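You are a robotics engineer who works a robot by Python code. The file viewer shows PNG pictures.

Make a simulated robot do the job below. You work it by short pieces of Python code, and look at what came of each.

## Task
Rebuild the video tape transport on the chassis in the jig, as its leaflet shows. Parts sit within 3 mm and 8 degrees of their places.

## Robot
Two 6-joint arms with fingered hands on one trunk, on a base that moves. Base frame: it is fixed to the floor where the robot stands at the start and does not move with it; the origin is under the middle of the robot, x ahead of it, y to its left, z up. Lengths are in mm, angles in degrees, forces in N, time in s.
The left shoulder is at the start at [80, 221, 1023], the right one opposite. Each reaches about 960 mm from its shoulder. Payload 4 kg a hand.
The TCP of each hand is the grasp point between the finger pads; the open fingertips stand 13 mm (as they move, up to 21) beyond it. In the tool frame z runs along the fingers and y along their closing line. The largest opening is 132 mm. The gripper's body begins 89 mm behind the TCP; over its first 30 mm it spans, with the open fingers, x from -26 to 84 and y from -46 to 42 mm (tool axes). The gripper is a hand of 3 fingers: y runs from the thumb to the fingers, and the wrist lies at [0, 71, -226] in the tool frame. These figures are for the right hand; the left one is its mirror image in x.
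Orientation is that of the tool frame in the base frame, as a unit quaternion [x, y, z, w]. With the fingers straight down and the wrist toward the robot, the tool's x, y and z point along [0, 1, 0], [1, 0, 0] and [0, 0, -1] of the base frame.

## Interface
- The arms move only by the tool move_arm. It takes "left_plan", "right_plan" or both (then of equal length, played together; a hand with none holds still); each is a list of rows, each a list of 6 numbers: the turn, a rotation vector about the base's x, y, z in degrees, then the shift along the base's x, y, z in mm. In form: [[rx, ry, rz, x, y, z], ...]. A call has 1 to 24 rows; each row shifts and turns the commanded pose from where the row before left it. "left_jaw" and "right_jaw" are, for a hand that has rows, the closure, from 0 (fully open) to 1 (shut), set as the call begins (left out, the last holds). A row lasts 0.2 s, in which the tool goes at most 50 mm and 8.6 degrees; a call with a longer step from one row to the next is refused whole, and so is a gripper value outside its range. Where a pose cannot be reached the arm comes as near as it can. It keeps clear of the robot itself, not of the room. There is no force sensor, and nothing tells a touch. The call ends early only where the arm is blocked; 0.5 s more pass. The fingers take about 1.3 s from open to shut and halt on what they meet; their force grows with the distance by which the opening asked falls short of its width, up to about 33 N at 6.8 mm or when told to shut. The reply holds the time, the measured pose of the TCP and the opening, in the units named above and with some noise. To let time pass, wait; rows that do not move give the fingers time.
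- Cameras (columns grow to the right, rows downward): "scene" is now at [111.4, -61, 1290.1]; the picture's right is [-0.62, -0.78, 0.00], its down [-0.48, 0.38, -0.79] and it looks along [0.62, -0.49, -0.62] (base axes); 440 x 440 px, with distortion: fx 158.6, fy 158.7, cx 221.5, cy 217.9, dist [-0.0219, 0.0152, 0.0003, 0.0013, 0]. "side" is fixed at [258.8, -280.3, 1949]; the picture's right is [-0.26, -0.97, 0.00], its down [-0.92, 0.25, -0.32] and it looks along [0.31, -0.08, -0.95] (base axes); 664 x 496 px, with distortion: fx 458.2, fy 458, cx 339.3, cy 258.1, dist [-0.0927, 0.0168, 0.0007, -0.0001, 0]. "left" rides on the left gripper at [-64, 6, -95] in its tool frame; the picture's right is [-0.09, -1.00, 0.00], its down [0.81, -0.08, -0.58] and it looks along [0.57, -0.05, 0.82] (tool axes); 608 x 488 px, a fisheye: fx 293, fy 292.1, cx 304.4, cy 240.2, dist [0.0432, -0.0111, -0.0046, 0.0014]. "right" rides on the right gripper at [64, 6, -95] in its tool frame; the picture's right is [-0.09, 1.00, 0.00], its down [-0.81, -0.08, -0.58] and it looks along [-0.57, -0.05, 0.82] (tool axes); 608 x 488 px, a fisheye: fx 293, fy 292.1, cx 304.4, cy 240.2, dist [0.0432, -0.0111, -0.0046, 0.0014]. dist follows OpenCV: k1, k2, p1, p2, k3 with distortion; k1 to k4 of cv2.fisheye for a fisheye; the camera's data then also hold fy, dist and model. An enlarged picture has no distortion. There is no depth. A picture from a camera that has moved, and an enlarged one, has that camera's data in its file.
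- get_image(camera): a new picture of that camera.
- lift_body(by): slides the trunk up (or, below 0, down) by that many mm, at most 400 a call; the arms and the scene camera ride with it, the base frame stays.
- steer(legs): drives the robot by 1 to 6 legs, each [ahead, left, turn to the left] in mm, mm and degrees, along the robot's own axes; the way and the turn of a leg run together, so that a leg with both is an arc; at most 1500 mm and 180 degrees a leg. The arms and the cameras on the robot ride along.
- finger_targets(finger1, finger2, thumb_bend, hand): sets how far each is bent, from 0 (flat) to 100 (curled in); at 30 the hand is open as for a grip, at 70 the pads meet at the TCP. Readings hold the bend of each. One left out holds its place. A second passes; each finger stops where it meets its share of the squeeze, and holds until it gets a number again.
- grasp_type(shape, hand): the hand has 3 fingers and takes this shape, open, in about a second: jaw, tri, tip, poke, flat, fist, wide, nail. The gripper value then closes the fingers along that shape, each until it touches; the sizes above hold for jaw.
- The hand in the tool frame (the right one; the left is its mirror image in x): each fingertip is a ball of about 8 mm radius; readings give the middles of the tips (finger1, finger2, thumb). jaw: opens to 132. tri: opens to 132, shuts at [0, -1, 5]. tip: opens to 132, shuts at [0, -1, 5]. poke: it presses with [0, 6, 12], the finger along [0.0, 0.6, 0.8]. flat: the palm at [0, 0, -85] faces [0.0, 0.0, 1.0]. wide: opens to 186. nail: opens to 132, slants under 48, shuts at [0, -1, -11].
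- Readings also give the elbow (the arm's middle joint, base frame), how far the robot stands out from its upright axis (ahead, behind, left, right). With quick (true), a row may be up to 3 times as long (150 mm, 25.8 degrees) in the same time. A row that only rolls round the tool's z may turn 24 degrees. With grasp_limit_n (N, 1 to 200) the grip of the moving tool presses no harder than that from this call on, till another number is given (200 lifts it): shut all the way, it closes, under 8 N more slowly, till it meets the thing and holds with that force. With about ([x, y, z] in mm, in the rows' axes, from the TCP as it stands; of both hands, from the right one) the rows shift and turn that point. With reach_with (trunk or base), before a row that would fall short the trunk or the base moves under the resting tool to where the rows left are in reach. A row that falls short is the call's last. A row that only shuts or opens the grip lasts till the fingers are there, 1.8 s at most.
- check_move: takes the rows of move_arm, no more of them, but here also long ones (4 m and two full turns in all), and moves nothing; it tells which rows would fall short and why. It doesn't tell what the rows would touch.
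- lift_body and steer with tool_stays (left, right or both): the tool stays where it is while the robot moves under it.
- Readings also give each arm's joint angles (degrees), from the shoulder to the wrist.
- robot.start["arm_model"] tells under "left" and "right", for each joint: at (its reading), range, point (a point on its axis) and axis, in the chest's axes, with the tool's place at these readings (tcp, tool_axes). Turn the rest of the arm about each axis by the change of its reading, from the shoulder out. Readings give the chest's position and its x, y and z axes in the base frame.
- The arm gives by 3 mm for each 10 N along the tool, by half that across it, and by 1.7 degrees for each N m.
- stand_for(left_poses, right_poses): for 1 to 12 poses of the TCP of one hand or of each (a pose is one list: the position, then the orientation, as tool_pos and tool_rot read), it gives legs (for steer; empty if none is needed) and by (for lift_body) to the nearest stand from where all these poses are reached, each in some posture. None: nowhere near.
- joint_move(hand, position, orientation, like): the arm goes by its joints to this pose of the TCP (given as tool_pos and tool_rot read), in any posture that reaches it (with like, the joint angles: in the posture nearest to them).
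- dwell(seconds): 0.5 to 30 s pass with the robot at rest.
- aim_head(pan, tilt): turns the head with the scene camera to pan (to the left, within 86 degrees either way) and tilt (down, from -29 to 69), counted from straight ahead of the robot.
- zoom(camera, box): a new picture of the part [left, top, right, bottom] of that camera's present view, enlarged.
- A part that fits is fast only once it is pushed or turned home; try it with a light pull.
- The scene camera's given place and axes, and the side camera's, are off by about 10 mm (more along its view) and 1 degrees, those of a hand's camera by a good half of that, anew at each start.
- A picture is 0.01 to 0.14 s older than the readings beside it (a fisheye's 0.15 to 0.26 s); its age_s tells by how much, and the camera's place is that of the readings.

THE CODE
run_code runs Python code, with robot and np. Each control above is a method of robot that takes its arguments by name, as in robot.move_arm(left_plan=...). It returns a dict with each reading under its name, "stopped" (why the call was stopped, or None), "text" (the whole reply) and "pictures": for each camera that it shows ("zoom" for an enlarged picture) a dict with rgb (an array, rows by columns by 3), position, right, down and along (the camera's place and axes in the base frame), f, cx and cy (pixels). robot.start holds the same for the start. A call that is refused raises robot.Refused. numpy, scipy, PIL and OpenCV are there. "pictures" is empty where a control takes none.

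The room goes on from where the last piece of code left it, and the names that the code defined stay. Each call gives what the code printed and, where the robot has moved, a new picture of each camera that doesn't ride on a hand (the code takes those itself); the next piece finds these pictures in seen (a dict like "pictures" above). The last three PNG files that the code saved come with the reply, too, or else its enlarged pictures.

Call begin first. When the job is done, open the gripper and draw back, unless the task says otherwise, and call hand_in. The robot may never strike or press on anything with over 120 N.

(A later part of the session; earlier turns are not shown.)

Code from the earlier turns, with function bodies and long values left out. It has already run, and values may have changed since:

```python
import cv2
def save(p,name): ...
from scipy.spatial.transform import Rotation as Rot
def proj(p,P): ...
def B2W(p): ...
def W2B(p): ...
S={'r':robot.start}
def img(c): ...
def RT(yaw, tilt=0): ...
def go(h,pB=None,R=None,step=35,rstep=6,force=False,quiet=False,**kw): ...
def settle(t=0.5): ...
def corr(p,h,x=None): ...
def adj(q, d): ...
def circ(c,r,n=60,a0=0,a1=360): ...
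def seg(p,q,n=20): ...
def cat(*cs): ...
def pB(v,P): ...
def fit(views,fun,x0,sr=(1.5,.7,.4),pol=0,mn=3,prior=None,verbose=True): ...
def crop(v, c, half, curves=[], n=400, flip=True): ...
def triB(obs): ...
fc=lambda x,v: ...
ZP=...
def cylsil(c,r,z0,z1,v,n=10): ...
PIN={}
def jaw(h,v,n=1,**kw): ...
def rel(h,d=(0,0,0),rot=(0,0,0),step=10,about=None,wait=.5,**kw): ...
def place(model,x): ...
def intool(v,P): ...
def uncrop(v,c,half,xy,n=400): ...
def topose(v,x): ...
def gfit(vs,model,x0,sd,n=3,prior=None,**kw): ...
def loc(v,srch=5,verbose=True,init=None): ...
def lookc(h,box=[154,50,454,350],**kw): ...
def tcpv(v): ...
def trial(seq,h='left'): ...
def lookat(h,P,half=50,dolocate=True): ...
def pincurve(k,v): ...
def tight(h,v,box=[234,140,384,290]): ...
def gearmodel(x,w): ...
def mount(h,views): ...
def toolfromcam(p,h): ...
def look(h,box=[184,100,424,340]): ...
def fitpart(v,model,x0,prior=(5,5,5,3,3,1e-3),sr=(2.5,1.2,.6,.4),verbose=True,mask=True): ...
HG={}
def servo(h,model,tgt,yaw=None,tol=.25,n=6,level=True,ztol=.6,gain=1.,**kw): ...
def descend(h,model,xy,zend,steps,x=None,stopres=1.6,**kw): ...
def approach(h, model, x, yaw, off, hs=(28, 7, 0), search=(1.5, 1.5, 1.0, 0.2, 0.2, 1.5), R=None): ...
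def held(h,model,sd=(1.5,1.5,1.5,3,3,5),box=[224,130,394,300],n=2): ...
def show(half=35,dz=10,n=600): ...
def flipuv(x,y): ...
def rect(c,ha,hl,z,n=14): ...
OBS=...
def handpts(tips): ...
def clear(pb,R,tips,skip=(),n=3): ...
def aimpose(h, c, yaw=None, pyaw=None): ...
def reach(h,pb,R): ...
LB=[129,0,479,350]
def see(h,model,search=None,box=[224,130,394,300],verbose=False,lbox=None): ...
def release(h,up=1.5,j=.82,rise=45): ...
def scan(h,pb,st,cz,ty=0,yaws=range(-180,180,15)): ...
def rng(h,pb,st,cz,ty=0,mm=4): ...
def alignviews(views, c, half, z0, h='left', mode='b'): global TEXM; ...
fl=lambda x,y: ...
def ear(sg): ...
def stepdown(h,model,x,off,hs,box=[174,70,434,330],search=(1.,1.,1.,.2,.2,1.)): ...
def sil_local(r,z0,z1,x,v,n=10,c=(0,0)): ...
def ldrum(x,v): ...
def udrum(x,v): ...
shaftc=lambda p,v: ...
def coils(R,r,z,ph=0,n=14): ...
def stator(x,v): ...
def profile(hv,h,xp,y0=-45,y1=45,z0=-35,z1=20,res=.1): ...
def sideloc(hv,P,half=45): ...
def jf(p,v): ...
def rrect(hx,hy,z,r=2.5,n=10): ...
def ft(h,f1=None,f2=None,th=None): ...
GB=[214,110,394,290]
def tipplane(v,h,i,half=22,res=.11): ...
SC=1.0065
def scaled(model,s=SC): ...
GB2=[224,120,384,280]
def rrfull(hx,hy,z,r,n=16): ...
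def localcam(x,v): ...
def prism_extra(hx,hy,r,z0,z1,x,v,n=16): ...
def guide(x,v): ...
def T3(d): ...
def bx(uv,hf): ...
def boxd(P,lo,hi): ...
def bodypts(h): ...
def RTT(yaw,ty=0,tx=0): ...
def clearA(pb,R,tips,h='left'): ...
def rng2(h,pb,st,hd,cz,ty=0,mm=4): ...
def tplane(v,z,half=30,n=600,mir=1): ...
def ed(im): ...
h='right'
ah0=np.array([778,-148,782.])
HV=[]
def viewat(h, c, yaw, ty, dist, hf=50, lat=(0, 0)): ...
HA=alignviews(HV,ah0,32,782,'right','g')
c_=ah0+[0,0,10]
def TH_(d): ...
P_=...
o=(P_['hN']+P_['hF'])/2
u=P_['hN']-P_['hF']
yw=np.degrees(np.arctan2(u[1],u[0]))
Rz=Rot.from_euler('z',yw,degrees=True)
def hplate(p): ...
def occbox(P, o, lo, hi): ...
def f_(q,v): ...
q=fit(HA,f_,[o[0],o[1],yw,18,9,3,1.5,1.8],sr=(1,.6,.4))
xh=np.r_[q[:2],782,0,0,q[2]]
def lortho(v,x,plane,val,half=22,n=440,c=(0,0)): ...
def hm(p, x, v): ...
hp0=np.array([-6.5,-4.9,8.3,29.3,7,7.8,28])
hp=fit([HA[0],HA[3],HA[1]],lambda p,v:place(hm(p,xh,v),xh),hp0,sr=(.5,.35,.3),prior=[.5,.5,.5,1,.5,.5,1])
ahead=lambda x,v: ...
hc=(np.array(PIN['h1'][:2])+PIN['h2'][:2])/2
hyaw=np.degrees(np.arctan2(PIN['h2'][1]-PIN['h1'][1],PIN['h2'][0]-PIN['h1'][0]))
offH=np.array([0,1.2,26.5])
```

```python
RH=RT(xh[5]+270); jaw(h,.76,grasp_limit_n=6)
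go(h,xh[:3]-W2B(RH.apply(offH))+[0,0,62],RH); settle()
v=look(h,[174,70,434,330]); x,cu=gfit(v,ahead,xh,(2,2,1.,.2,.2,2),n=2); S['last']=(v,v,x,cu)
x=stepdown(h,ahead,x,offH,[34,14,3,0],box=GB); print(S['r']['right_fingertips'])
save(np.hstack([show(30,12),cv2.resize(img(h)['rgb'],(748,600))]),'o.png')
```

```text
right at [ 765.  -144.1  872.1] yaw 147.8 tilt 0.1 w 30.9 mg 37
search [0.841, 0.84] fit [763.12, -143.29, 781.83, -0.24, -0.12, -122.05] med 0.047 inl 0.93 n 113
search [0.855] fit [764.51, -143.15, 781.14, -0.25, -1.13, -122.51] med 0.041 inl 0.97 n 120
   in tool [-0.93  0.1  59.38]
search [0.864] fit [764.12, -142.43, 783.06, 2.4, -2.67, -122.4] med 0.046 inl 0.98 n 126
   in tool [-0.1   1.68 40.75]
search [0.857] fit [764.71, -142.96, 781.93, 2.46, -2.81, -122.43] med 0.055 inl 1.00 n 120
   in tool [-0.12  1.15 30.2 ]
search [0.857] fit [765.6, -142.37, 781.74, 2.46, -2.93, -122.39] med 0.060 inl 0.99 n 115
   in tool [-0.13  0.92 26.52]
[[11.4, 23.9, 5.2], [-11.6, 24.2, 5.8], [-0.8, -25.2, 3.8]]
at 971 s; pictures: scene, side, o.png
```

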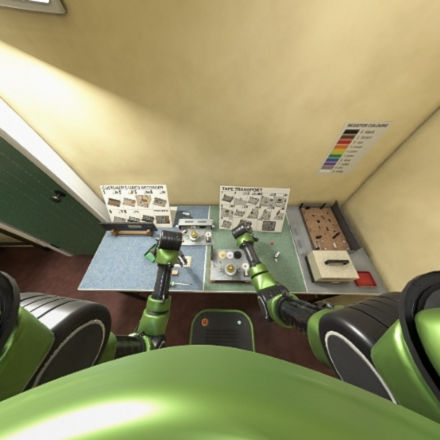

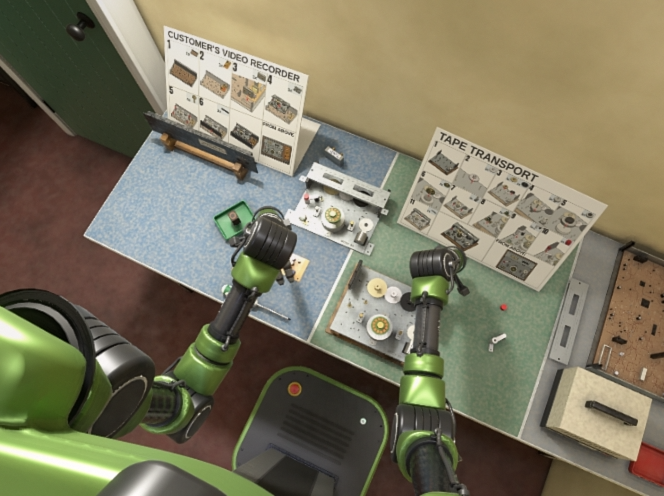

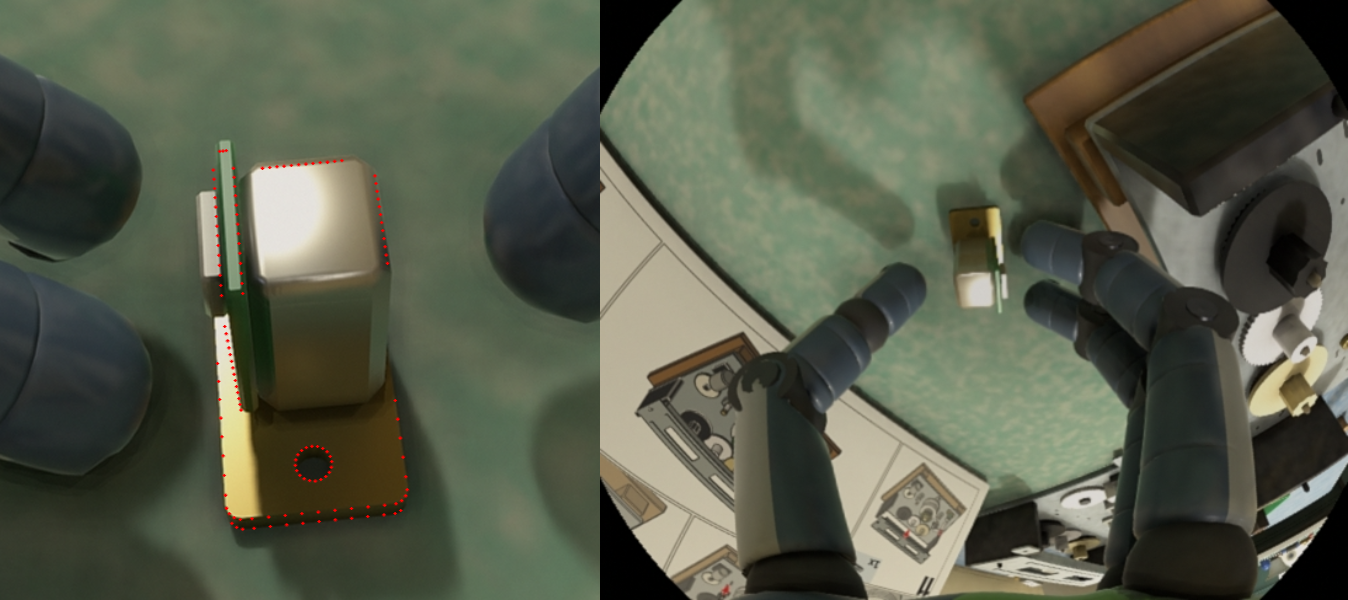

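```python
v=look(h,GB2)
def hplate_m(x,v):
    o=localcam(x,v); pl=cat(hplate([18,9,3,1.64,1.83]),prism_extra(18,9,1.64,0,3,x,v)); k=~occbox(pl[0],o,[-8.8,-7,3.2],[8.8,8.6,30.3])&~occbox(pl[0],o,[-5.5,-9.2,16],[5.5,-6,25]); return pl[0][k],pl[1][k]
x0=x.copy(); x0[3:5]=0; xp,cu=fitpart(v,hplate_m,x0,prior=(2,2,2,.05,.05,2),sr=(.6,.4,.3)); print(intool(v,xp[:3]))
def hup(p):
    return cat(seg([-7.5,p[0],29.4],[-4.5,p[0],29.4],6),seg([6,p[1],30],[-7.5,p[1],30],16),seg([-p[2],-5.4,30],[-p[2],-6,30],4),seg([p[3],-6,30],[p[3],-5.4,30],4),
      seg([-p[4],5,28.5],[-p[4],-2,28.5],14),seg([5,p[5],27],[-4.5,p[5],27],12),seg([7.5,-2,p[6]],[7.5,5.5,p[6]],10),seg([-4,p[7],23.5],[4,p[7],23.5],10))
hq=fit([v],lambda p,w:place(hup(p),xp),[-6.5,-5.2,8.2,8.2,6.6,7.8,5.5,-8.6],sr=(.7,.4,.3))
ahead=lambda x,v:cat(hplate_m(x,v),hup(hq)); aheadS=scaled(ahead)
x,cu=gfit(v,ahead,xp,(1,1,1,2,2,2),n=3); S['last']=(v,v,x,cu); print(intool(v,x[:3]))
save(show(20,14).copy(),'o.png')
```

```text
fit [765.24, -142.75, 781.87, 0.0, -0.0, -122.35] med 0.018 inl 1.00 n 68
[ 0.39  1.03 26.39]
fit [-6.37, -5.36, 8.2, 8.81, 6.6, 7.75, 4.21, -8.74] med 0.022 inl 1.00 n 54
search [0.825, 0.825, 0.825] fit [765.48, -142.35, 781.85, 2.9, -1.81, -122.24] med 0.027 inl 1.00 n 127
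[-0.08  1.03 26.41]
at 971 s; pictures: o.png
```

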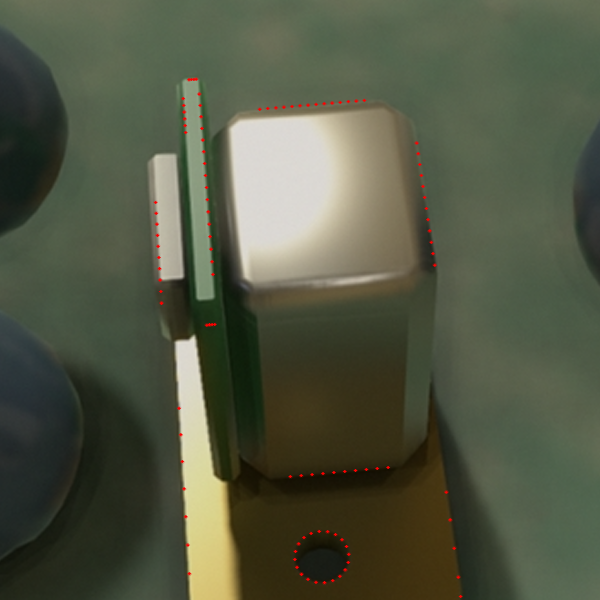

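```python
ims=[crop(v,xp[:3]+[0,0,14],20,[place(ahead(xp,v),xp)],n=600),lortho(v,xp,'z',30,half=15,n=600),lortho(HA[0],xh,'z',30,half=15,n=600)]
save(np.hstack(ims),'o.png'); print(localcam(xp,v),localcam(xh,HA[0]),localcam(xh,HA[3]))
```

```text
[ 65.47  -3.36 120.91] [ 72.86   1.1  184.31] [  1.99   8.37 201.65]
at 971 s; pictures: o.png
```

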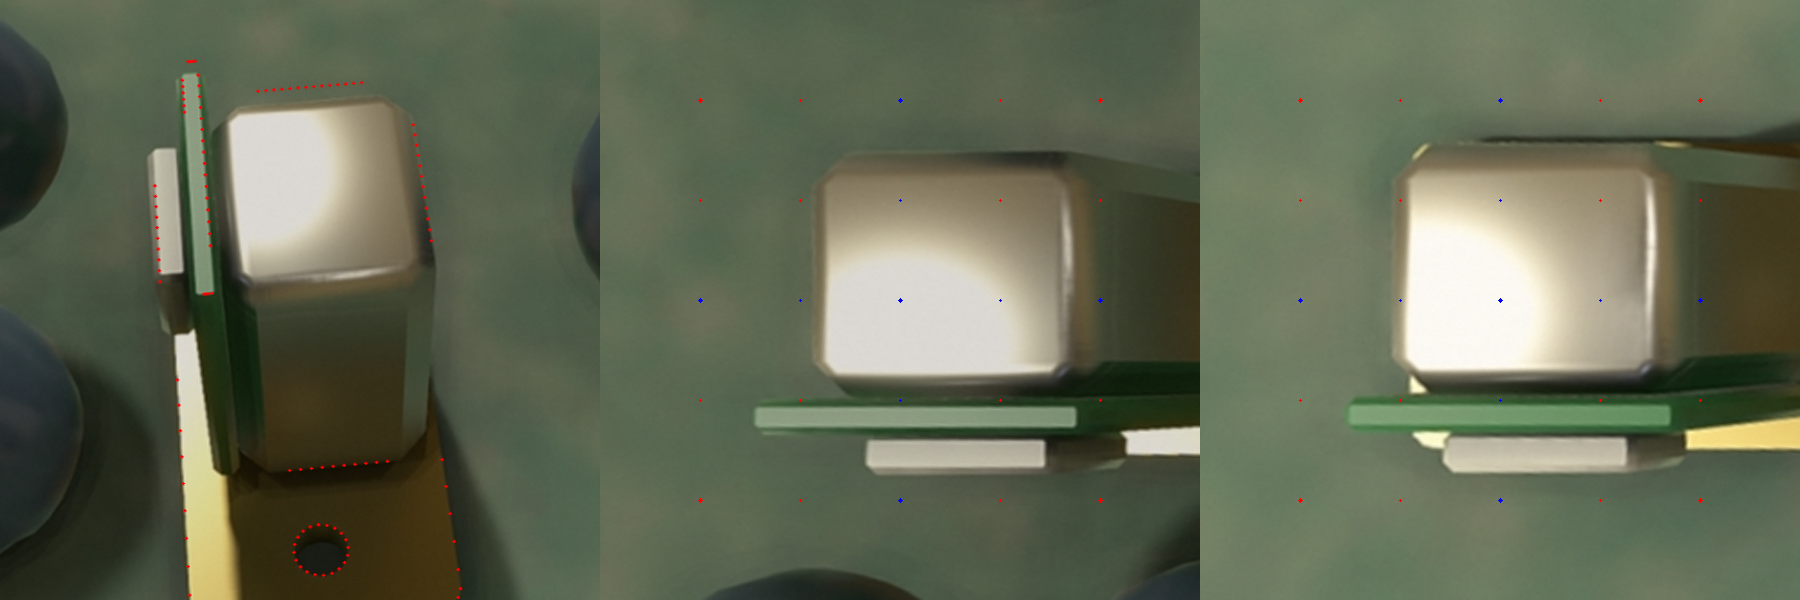

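```python
def hup(p):
    return cat(seg([6,p[0],29],[-7.5,p[0],29],12),seg([6,p[1],29],[-7.5,p[1],29],16),seg([-p[2],-5.4,29],[-p[2],-6.2,29],5),seg([p[3],-6.2,29],[p[3],-5.4,29],5),
      seg([-p[4],5,26.8],[-p[4],-2,26.8],14),seg([5,p[5],26],[-4.5,p[5],26],12),seg([7.5,-2,p[6]],[7.5,5.5,p[6]],10))
hq=fit([v],lambda p,w:place(hup(p),xp),[-6.4,-5.4,8.05,8.05,6.8,7.8,4.2],sr=(.5,.35,.3))
x,cu=gfit(v,ahead,xp,(1,1,1,2,2,2),n=3); S['last']=(v,v,x,cu); print(intool(v,x[:3])); HG[h]=topose(v,x); i0=show(24,14)
jaw(h,1.,grasp_limit_n=5); settle(.5); x=held(h,ahead,(1,1,1,3,3,4),GB2); i1=show(24,14)
save(np.hstack([i0,i1]),'o.png')
```

```text
fit [-6.39, -5.38, 8.02, 8.18, 6.86, 7.86, 4.21] med 0.020 inl 1.00 n 66
search [0.897, 0.897, 0.896] fit [765.23, -142.75, 781.88, 0.02, 0.0, -122.33] med 0.019 inl 1.00 n 134
[ 0.39  1.03 26.38]
search [0.871, 0.871] fit [765.46, -143.15, 782.03, -0.61, -0.93, -123.43] med 0.018 inl 1.00 n 119
   in tool [ 0.54  0.48 26.03] w 8.3 [[11.6, 16.2, 5.8], [-11.7, 14.3, 5.9], [-0.4, -13.4, 4.7]]
at 973 s; pictures: scene, side, o.png
```

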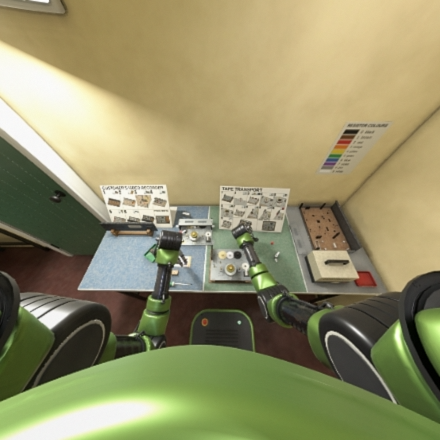

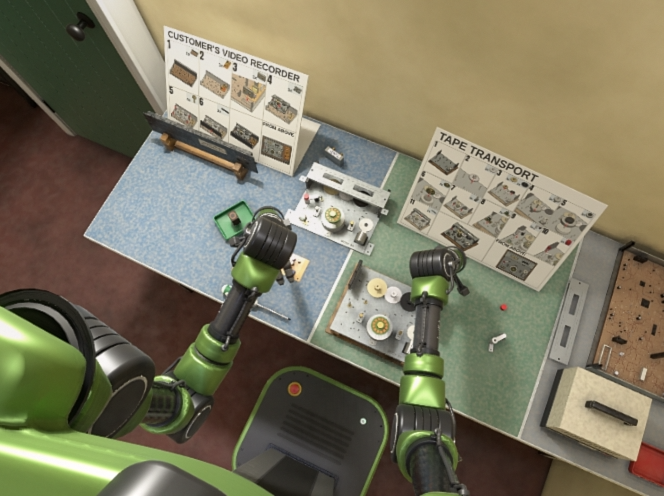

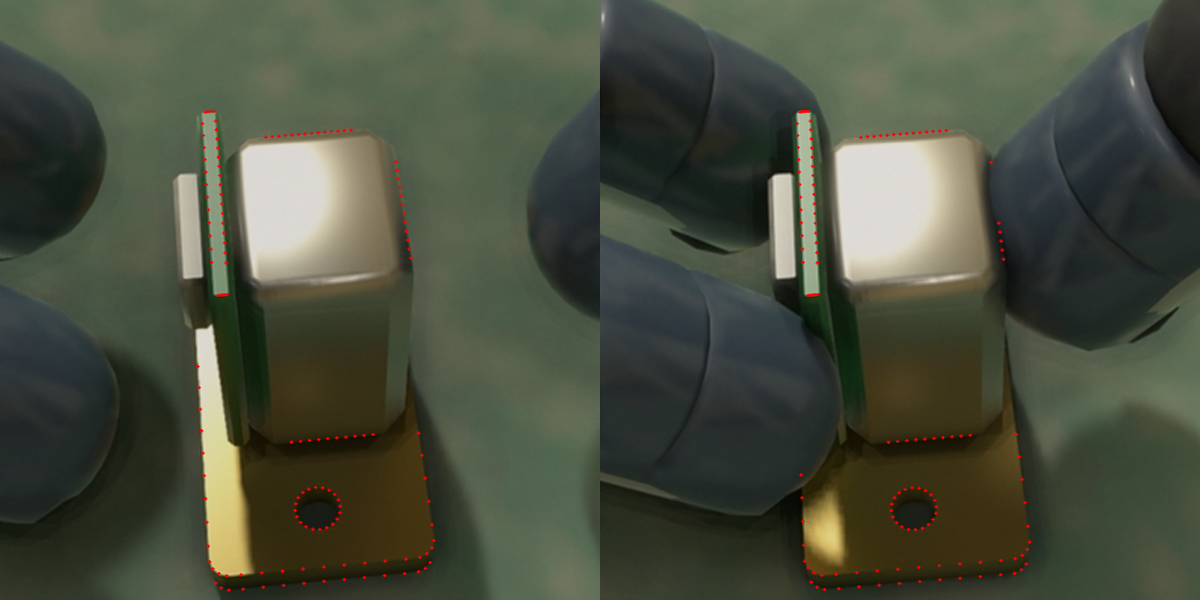

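```python
jaw(h,1.,grasp_limit_n=8); settle(.5); x=held(h,ahead,(1,1,1,3,3,4),GB2)
rel(h,[0,0,5],step=2.5); x=held(h,ahead,(1,1,1.5,4,4,4),GB2); i0=show(24,14)
settle(2); x=held(h,ahead,(1,1,1.5,4,4,4),GB2)
save(np.hstack([i0,show(24,14)]),'o.png')
```

```text
search [0.866, 0.866] fit [765.42, -143.02, 782.06, -0.64, -0.59, -123.38] med 0.016 inl 1.00 n 120
   in tool [ 0.56  0.52 25.79] w 9.7 [[12.1, 14.4, 4.7], [-11.5, 12.9, 6.0], [-0.4, -13.4, 4.7]]
search [0.818, 0.818] fit [763.32, -144.04, 787.69, -1.51, -1.38, -123.41] med 0.018 inl 1.00 n 113
   in tool [ 0.65  0.35 25.54] w 9.7 [[12.1, 14.4, 4.7], [-11.5, 12.9, 6.0], [-0.4, -13.4, 4.7]]
search [0.818, 0.818] fit [763.33, -144.06, 787.69, -1.51, -1.4, -123.42] med 0.018 inl 1.00 n 113
   in tool [ 0.65  0.34 25.53] w 9.7 [[12.1, 14.4, 4.7], [-11.5, 12.9, 6.0], [-0.4, -13.4, 4.7]]
at 978 s; pictures: scene, side, o.png
```

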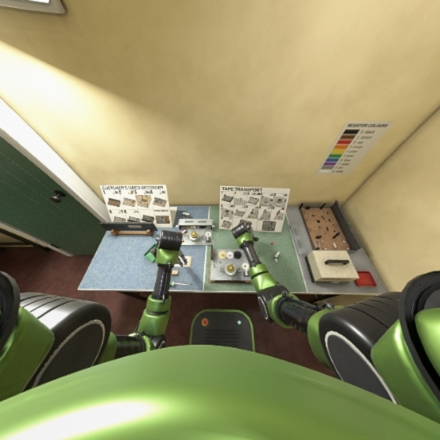

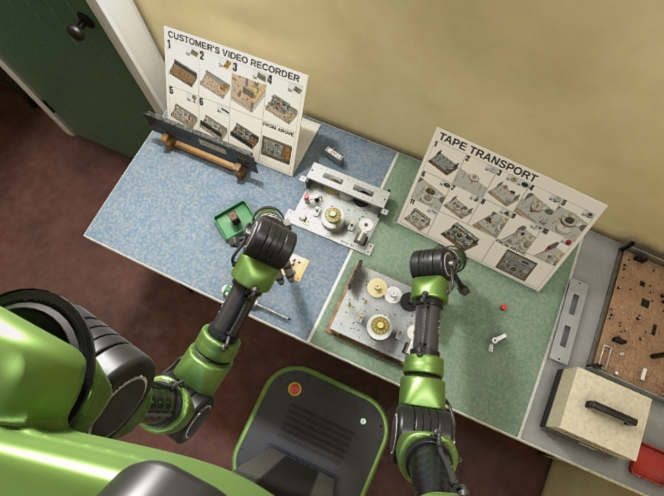

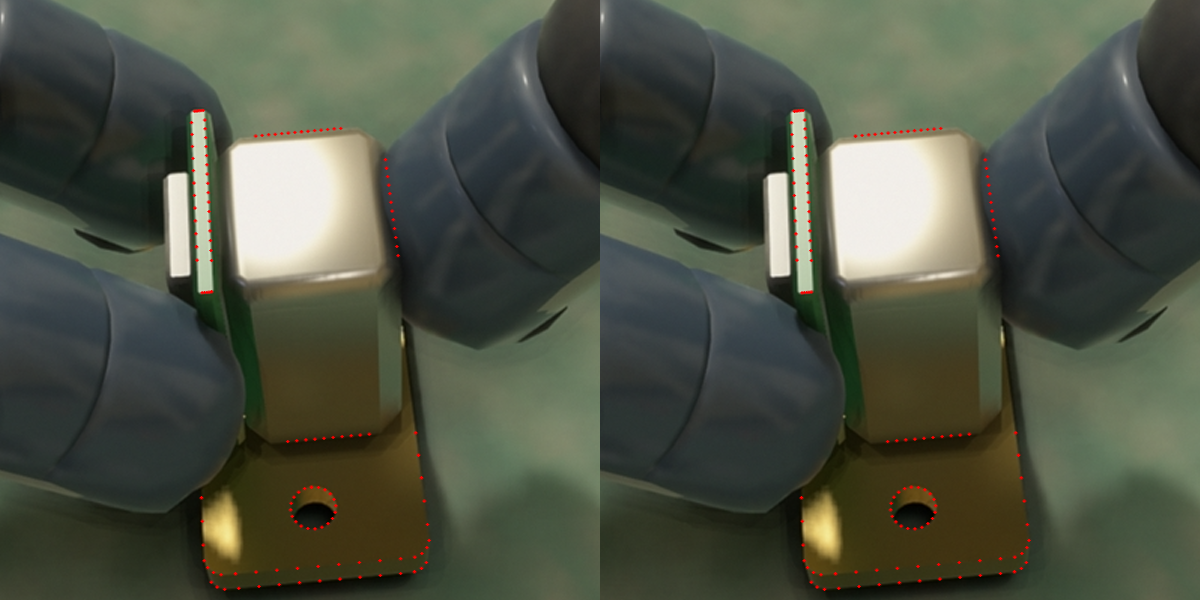

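```python
go('left',[620,290,990],-130)
rel(h,[0,0,30],step=7,wait=0); rel(h,[0,0,90],step=15,wait=0)
pb,R=aimpose(h,np.r_[hc,ZP+90],pyaw=hyaw); print(pb,reach(h,pb,R))
go(h,pb,R,step=18,rstep=3); rel(h,[0,0,-35],step=10)
S['inl']=0; x=see(h,aheadS,search=(1,1,1,2,2,2),box=GB2,verbose=True)
v=S['last'][0]; save(np.hstack([show(30,15),crop(v,np.r_[hc,ZP+10],70,[pincurve(k,v) for k in('h1','h2','post','tail')],n=600)]),'o.png')
```

```text
left at [621.8 290.9 989.3] yaw -129.9 tilt 0.4 w 131.6 mg 21
[549.86  19.63 928.48] (32, array([ -49.,   -9.,    0.,  115.,  -28.,  -80., -133.]))
right at [552.2  16.6 927. ] yaw -179.1 tilt 2.1 w 8.7 mg 32
loc [0.01, 0.0, 0.03, -0.66, 0.07, -1.12] slots 12 med 0.055
search [0.876, 0.876] fit [548.5, 16.98, 863.8, -0.37, 1.33, -90.13] med 0.025 inl 1.00 n 123
part [548.5, 16.98, 863.8, -0.37, 1.33, -90.13] slip [-0.56, 0.43, 1.31] 1.2 deg inl 0.90 slots 12 w 8.7
at 988 s; pictures: scene, side, o.png
```

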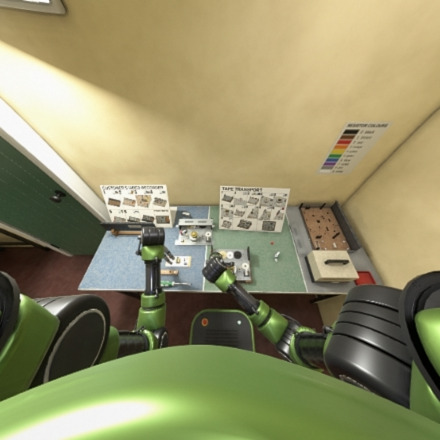

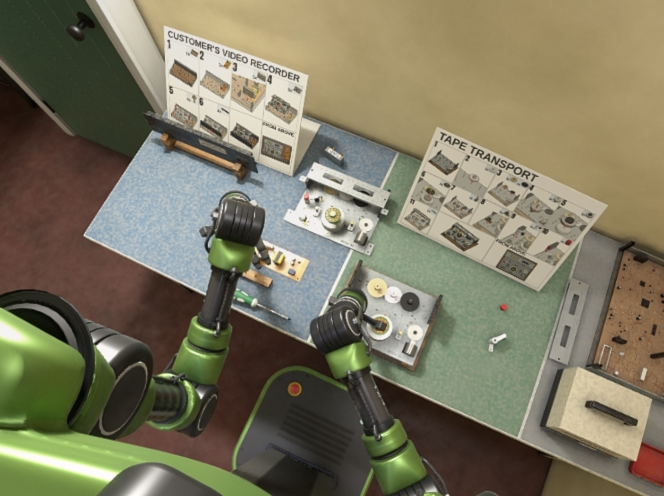

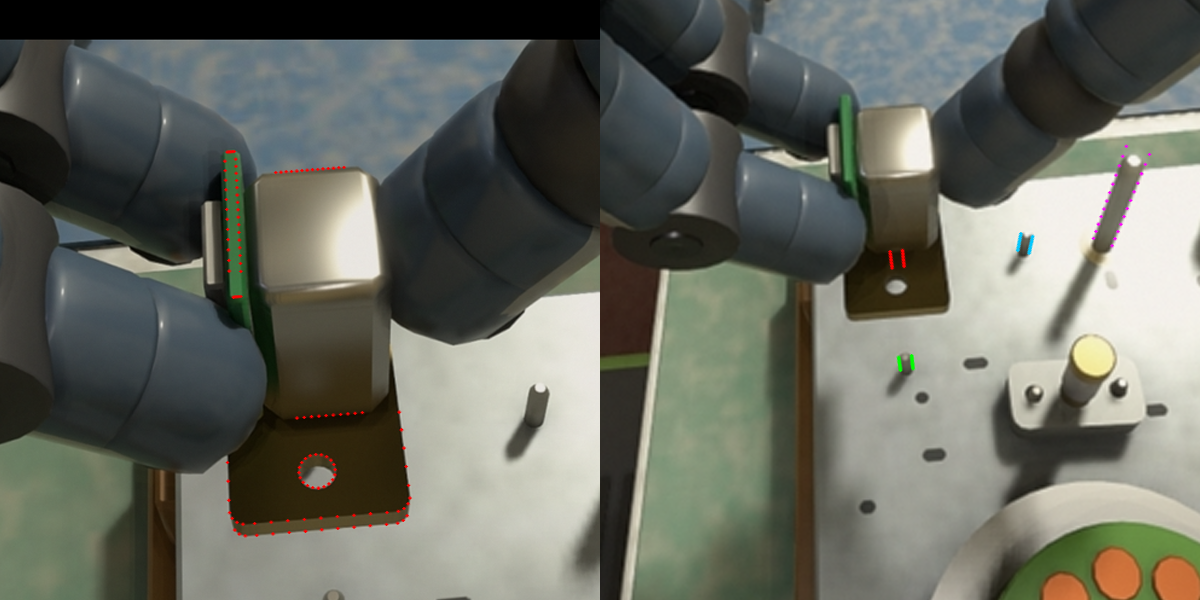

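```python
x=servo(h,aheadS,[hc[0],hc[1],ZP+24],yaw=hyaw,gain=.6,tol=.6,ztol=1,n=3,box=GB2)
x=servo(h,aheadS,[hc[0],hc[1],ZP+12.6],yaw=hyaw,gain=.5,tol=.35,n=6,box=GB2)
v=S['last'][1]; save(np.hstack([crop(v,np.r_[hc,ZP+20],28,[S['last'][3]]+[pincurve(k,v) for k in('h1','h2')],n=600),cv2.resize(img(h)['rgb'],(748,600))]),'o.png')
```

```text
part [548.5, 16.99, 863.8, -0.38, 1.33, -90.14] slip [-0.0, -0.0, 0.0] 0.0 deg inl 0.90 slots 12 w 8.7
part [549.57, 19.81, 837.61, -0.05, 0.01, -90.12] slip [0.0, 0.0, 0.02] 0.0 deg inl 0.89 slots 9 w 8.7
part [549.42, 20.12, 837.18, -0.01, 0.01, -90.12] slip [0.01, 0.0, -0.03] 0.0 deg inl 0.89 slots 9 w 8.7
part [548.44, 19.31, 837.23, 0.0, 0.01, -90.11] slip [0.01, 0.0, -0.02] 0.0 deg inl 0.89 slots 8 w 8.7
part [548.44, 19.32, 837.23, 0.02, 0.01, -90.08] slip [-0.0, 0.0, -0.0] 0.0 deg inl 0.89 slots 8 w 8.7
part [548.86, 19.19, 824.41, -0.03, -0.0, -90.12] slip [-0.01, -0.01, 0.04] 0.0 deg inl 0.80 slots 8 w 8.7
part [548.85, 19.25, 824.43, 0.06, -0.18, -90.21] slip [-0.06, -0.02, 0.04] 0.2 deg inl 0.80 slots 8 w 8.7
part [548.88, 19.59, 824.83, 0.11, -0.17, -90.25] slip [0.01, 0.0, -0.04] 0.1 deg inl 0.86 slots 8 w 8.7
part [548.36, 19.47, 826.02, 0.08, -0.16, -90.19] slip [-0.01, 0.0, 0.04] 0.1 deg inl 0.81 slots 7 w 8.7
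part [548.4, 19.49, 826.03, 0.06, -0.16, -90.2] slip [-0.0, -0.0, 0.01] 0.0 deg inl 0.82 slots 7 w 8.7
at 997 s; pictures: scene, side, o.png
```

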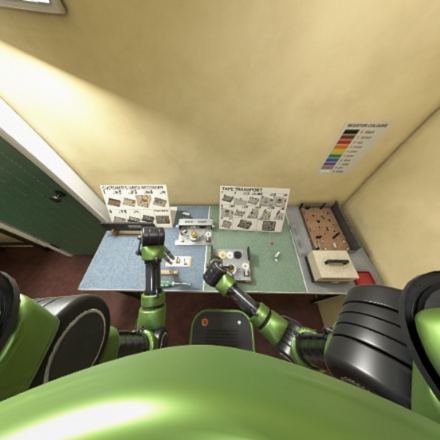

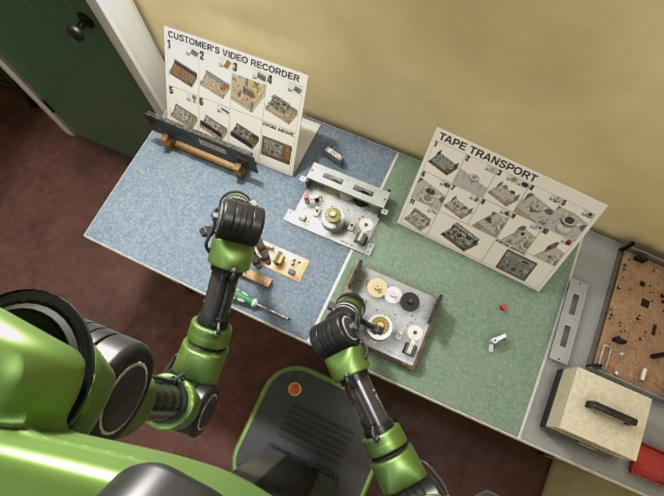

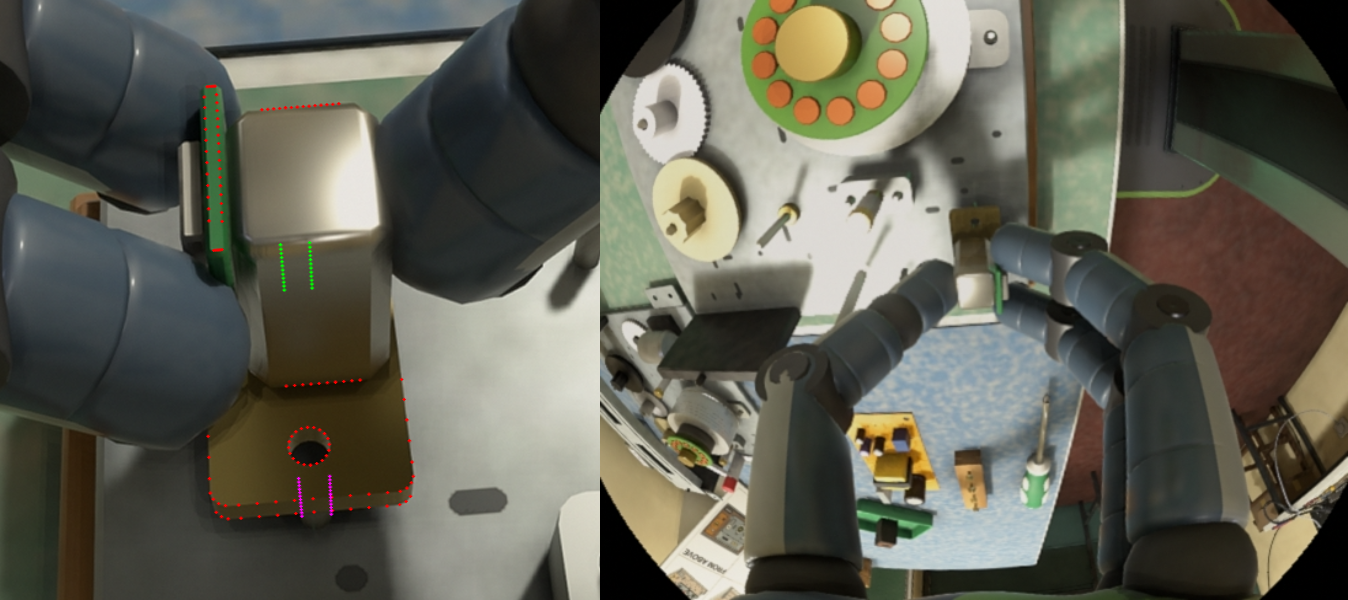

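```python
x=descend(h,aheadS,hc,ZP-.4,[2,1.5,1.5,2,2.5,2,1.2,.8],x=x,box=GB2)
v=S['last'][1]; save(crop(v,np.r_[hc,ZP+12],28,[S['last'][3]],n=600),'o.png')
```

```text
part [548.59, 19.24, 823.75, 0.08, -0.14, -90.19] slip [-0.01, -0.01, 0.0] 0.0 deg inl 0.80 slots 8 w 8.7
   lag -0.28  off [-0.06 -0.02]
part [548.56, 19.28, 822.27, 0.11, -0.13, -90.18] slip [0.0, 0.01, -0.01] 0.0 deg inl 0.80 slots 7 w 8.7
   lag -0.26  off [-0.09  0.02]
part [548.66, 18.82, 820.68, 0.27, -0.23, -90.27] slip [-0.06, -0.02, -0.1] 0.3 deg inl 0.91 slots 7 w 8.7
   lag -0.35  off [ 0.01 -0.44]
part [548.65, 18.97, 818.78, 0.24, -0.25, -90.23] slip [0.08, -0.01, 0.03] 0.1 deg inl 0.88 slots 7 w 8.7
   lag -0.25  off [-0.01 -0.3 ]
part [549.04, 19.22, 816.7, 0.02, 0.62, -90.26] slip [0.12, 0.33, -0.06] 0.8 deg inl 0.83 slots 7 w 8.7
   lag 0.17  off [ 0.39 -0.04]
part [549.09, 19.74, 813.93, 0.02, 0.25, -90.35] slip [-0.07, -0.12, 0.12] 0.3 deg inl 0.79 slots 6 w 8.7
   lag -0.60  off [0.44 0.47]
part [549.09, 19.12, 813.29, 0.28, 0.1, -90.32] slip [-0.07, -0.07, -0.04] 0.3 deg inl 0.77 slots 6 w 8.7
   lag -0.05  off [ 0.43 -0.14]
part [549.08, 19.2, 812.78, -0.08, -0.07, -90.24] slip [0.21, -0.04, -0.15] 0.4 deg inl 0.77 slots 6 w 8.7
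   lag 0.21  off [ 0.43 -0.06]
at 1006 s; pictures: scene, side, o.png
```

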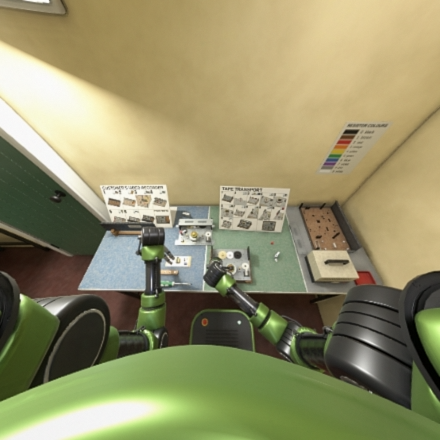

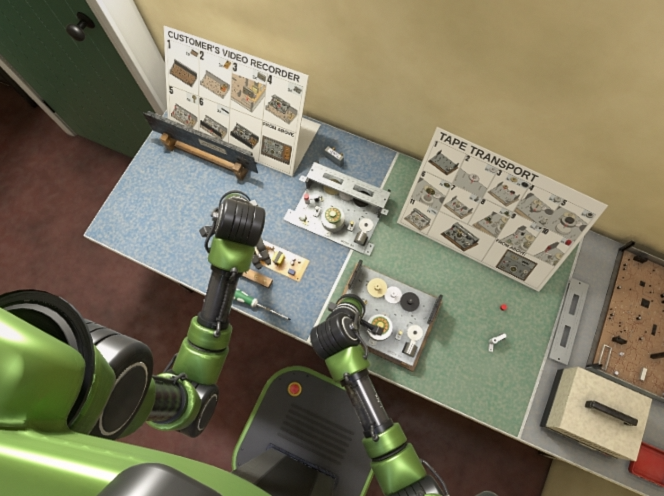

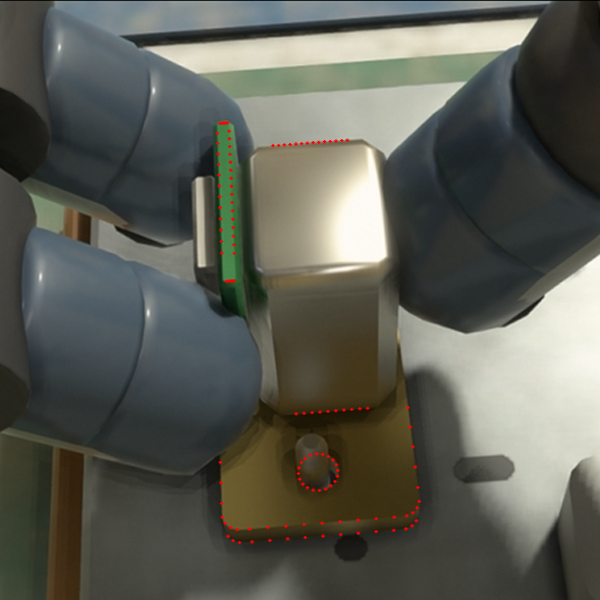

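```python
release(h,up=.6,j=.81,rise=50); rel(h,[0,0,25],step=12)
v=lookc(h,LB); vt=tight(h,v,[184,70,404,290]); x,cu=gfit(vt,aheadS,np.r_[hc,ZP,0,0,hyaw],(.5,.5,.7,1,1,1),n=2); XAH=x.copy()
OBS['ahead']=('b',(hc[0]-9,hc[0]+8.5),(hc[1]-9,hc[1]+9),842.5); OBS['aheadb']=('b',(hc[0]-9,hc[0]+9),(hc[1]-18,hc[1]+18),816.5)
save(crop(vt,np.r_[hc+[20,0],ZP+12],55,[cu],n=700),'o.png')
```

```text
loc [0.0, -0.01, 0.06, -0.4, -0.42, -1.28] slots 12 med 0.057
search [0.851, 0.851] fit [549.0, 18.91, 814.18, 0.11, 0.17, -90.14] med 0.057 inl 0.93 n 125
at 1011 s; pictures: scene, side, o.png
```

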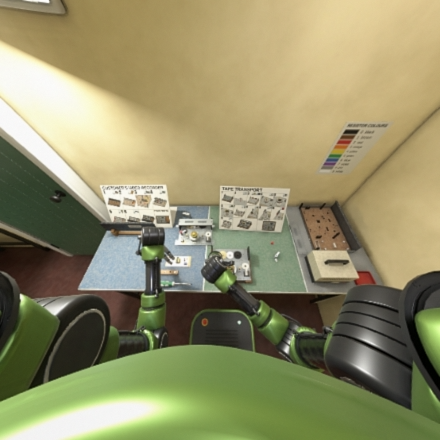

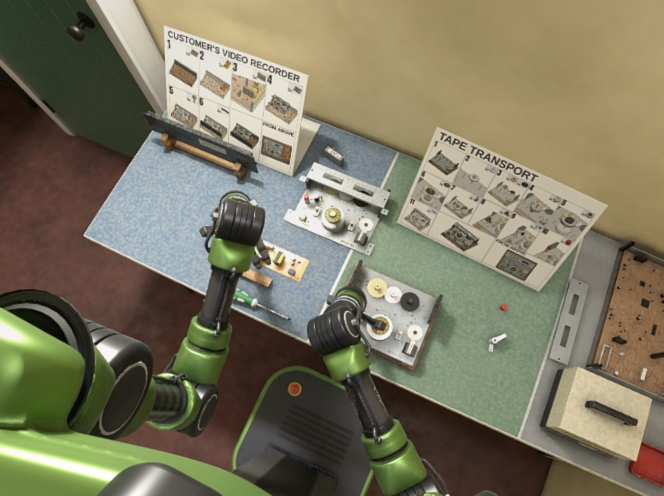

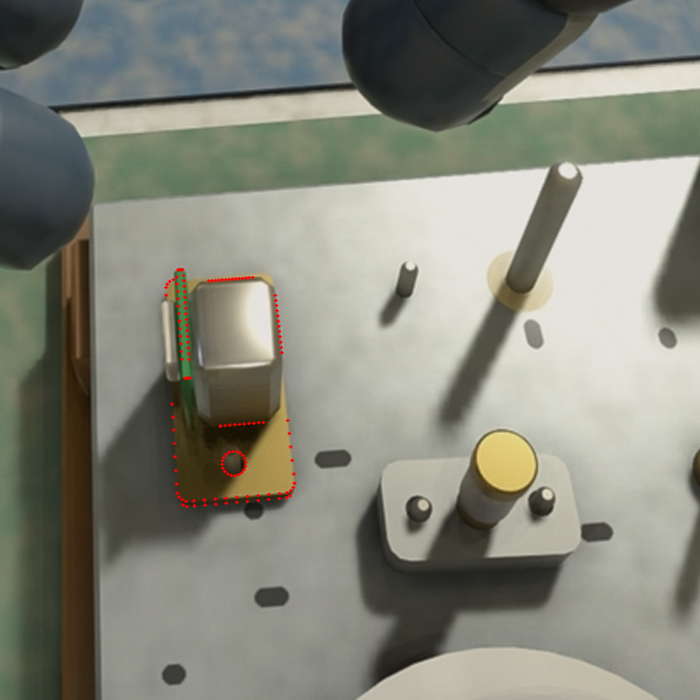

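```python
jaw(h,.45)
WV=[]
def multi(h,pts,hf=50):
    p=corr(img(h),h); w=lookc(h,LB,verbose=True); out={}
    for k,P in pts.items():
        uv=proj(p,B2W(P))
        if not(20<uv[0]<588 and 20<uv[1]<468): continue
        z=look(h,bx(uv,hf)); z2=adj(z,w['D']); z2['tool']=w['tool']; out[k]=z2
    out['w']=w; return out
TP=dict(post=[601,33,845],wl=[677.5,51,858],wr=[676.6,-166.4,858],head=[548.6,19,825])
for pb,yaw,ty in (([620,20,945],180,0),([620,0,945],130,0),([640,-60,950],110,0),([650,-120,950],160,0),([660,-150,950],120,0)):
    go(h,pb,RT(yaw,ty)); settle(); WV.append(multi(h,TP))
rows_=[]
for k in ('post','wl','wr'):
    rows_.append(np.hstack([crop(o[k],TP[k],22,n=320) if k in o else np.zeros((320,320,3),np.uint8) for o in WV]))
save(np.vstack(rows_),'o.png')
```

```text
right at [619.3  20.4 945.7] yaw -180.0 tilt 0.6 w 73.5 mg 32
loc [0.0, 0.0, 0.03, -1.35, -0.55, -2.43] slots 11 med 0.075
right at [619.5  -0.3 942.8] yaw 130.1 tilt 0.2 w 73.5 mg 9
loc [0.0, -0.01, 0.09, -1.93, -0.55, -1.82] slots 19 med 0.063
right at [641.4 -59.8 952.7] yaw 109.9 tilt 0.1 w 73.5 mg 2
loc [0.04, -0.04, 0.03, -0.4, 0.36, -1.48] slots 18 med 0.060
right at [ 649.2 -119.7  948.1] yaw 160.0 tilt nan w 73.5 mg 5
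loc [0.0, -0.01, 0.06, 0.31, -0.81, -0.39] slots 12 med 0.072
right at [ 661.3 -150.1  951.5] yaw 120.1 tilt 0.2 w 73.5 mg 15
loc [0.01, 0.0, -0.09, 0.12, -0.31, -0.35] slots 16 med 0.057
at 1024 s; pictures: scene, side, o.png
```

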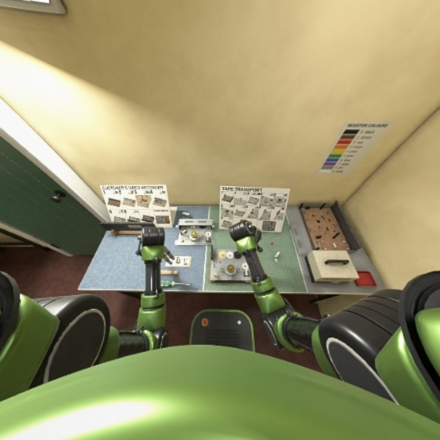

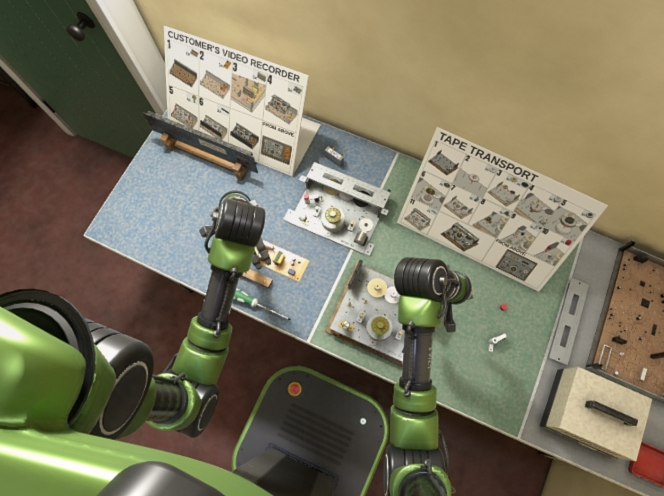

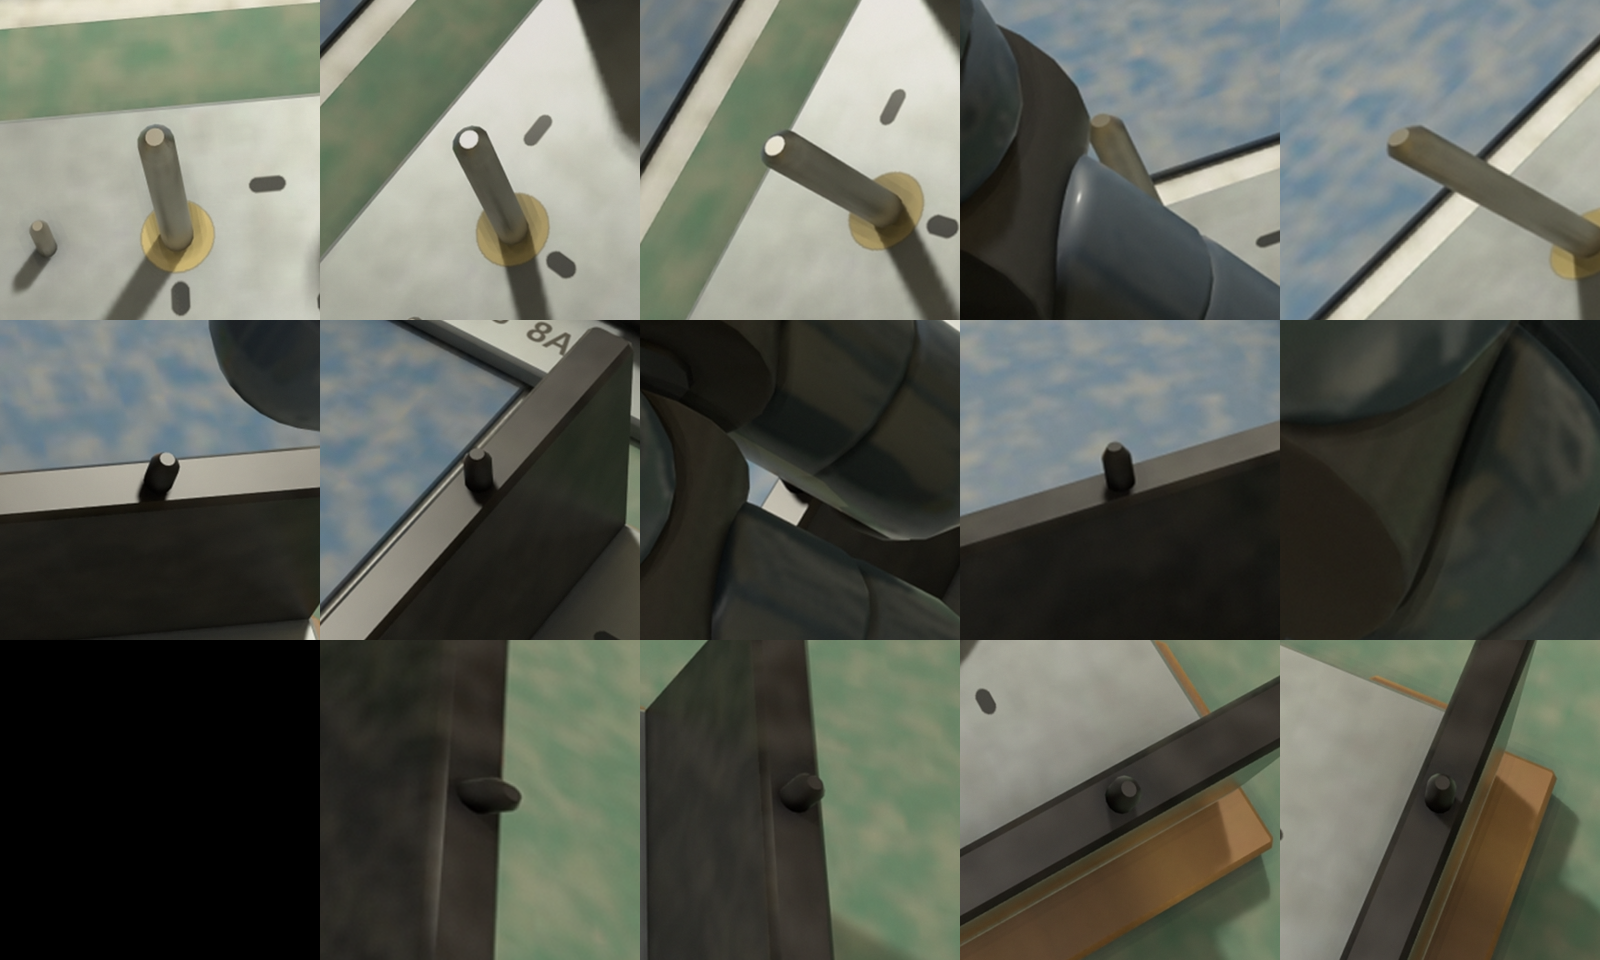

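```python
def tipfit(k,d,r):
    obs=[(WV[i][k],uncrop(WV[i][k],TP[k],22,xy,320)) for i,xy in d.items()]; X,e=triB(obs); print(k,X.round(2),np.round(e,2))
    return fit([o[0] for o in obs],fc,np.r_[X,r],sr=(.4,.3,.25),mn=1.5)
tp_=tipfit('post',{0:(154,137),1:(149,139),2:(135,146),4:(119,136)},1.25)
wl_=tipfit('wl',{0:(167,139),1:(157,134),3:(154,127)},1.)
wr_=tipfit('wr',{1:(192,159),2:(176,149),3:(169,156),4:(162,140)},1.)
print(np.linalg.norm(wl_[:2]-wr_[:2]),np.linalg.norm(wl_[:2]-wr_[:2])/SC)
# wall top faces
def wt(p,v,c): return cat(seg([c[0]-14,p[0]+p[3]*-14,p[2]],[c[0]-5,p[0]+p[3]*-5,p[2]],10),seg([c[0]+5,p[0]+p[3]*5,p[2]],[c[0]+14,p[0]+p[3]*14,p[2]],10),seg([c[0]+14,p[1]+p[3]*14,p[2]],[c[0]+5,p[1]+p[3]*5,p[2]],10),seg([c[0]-5,p[1]-p[3]*5,p[2]],[c[0]-14,p[1]-p[3]*14,p[2]],10))
ims=[]
for k,c,ii in (('wl',wl_,(0,1,3)),('wr',wr_,(1,2,3,4))):
    vs=[WV[i][k] for i in ii]; q=fit(vs,lambda p,v:wt(p,v,c),[c[1]-2.5,c[1]+2.5,c[2]-7,0],sr=(1,.6,.4),mn=1.5,prior=[2,2,3,.01])
    ims+=[crop(v,TP[k],18,[wt(q,v,c),circ(c[:3],c[3],16),cylsil(c[:2],2,q[2],c[2]-1.5,v,6)],n=360) for v in vs[:3]]
save(np.vstack([np.hstack(ims[:3]),np.hstack(ims[3:])]),'o.png')
go(h,[640,-300,1000],140)
z=robot.zoom(camera='side',box=[395,190,575,300])['pictures']['zoom']; save(z,'z.png')
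```

```text
post [601.01  33.27 852.37] [0.15 0.09 0.1  0.13]
fit [601.01, 33.37, 852.31, 1.23] med 0.048 inl 0.99 n 236
wl [677.51  51.24 863.33] [0.12 0.09 0.05]
fit [677.56, 51.34, 863.37, 0.95] med 0.042 inl 0.98 n 161
wr [ 676.67 -166.47  862.7 ] [0.37 0.32 0.38 0.88]
fit [676.93, -166.09, 863.21, 0.97] med 0.030 inl 0.98 n 227
217.42518529716313 216.02104848202995
fit [48.29, 54.33, 857.35, -0.0] med 0.030 inl 1.00 n 114
fit [-169.14, -163.06, 857.39, -0.0] med 0.037 inl 0.96 n 141
right at [ 636.7 -298.8  998.4] yaw 140.0 tilt 0.0 w 73.5 mg 19
at 1026 s; pictures: scene, side, o.png, z.png
```

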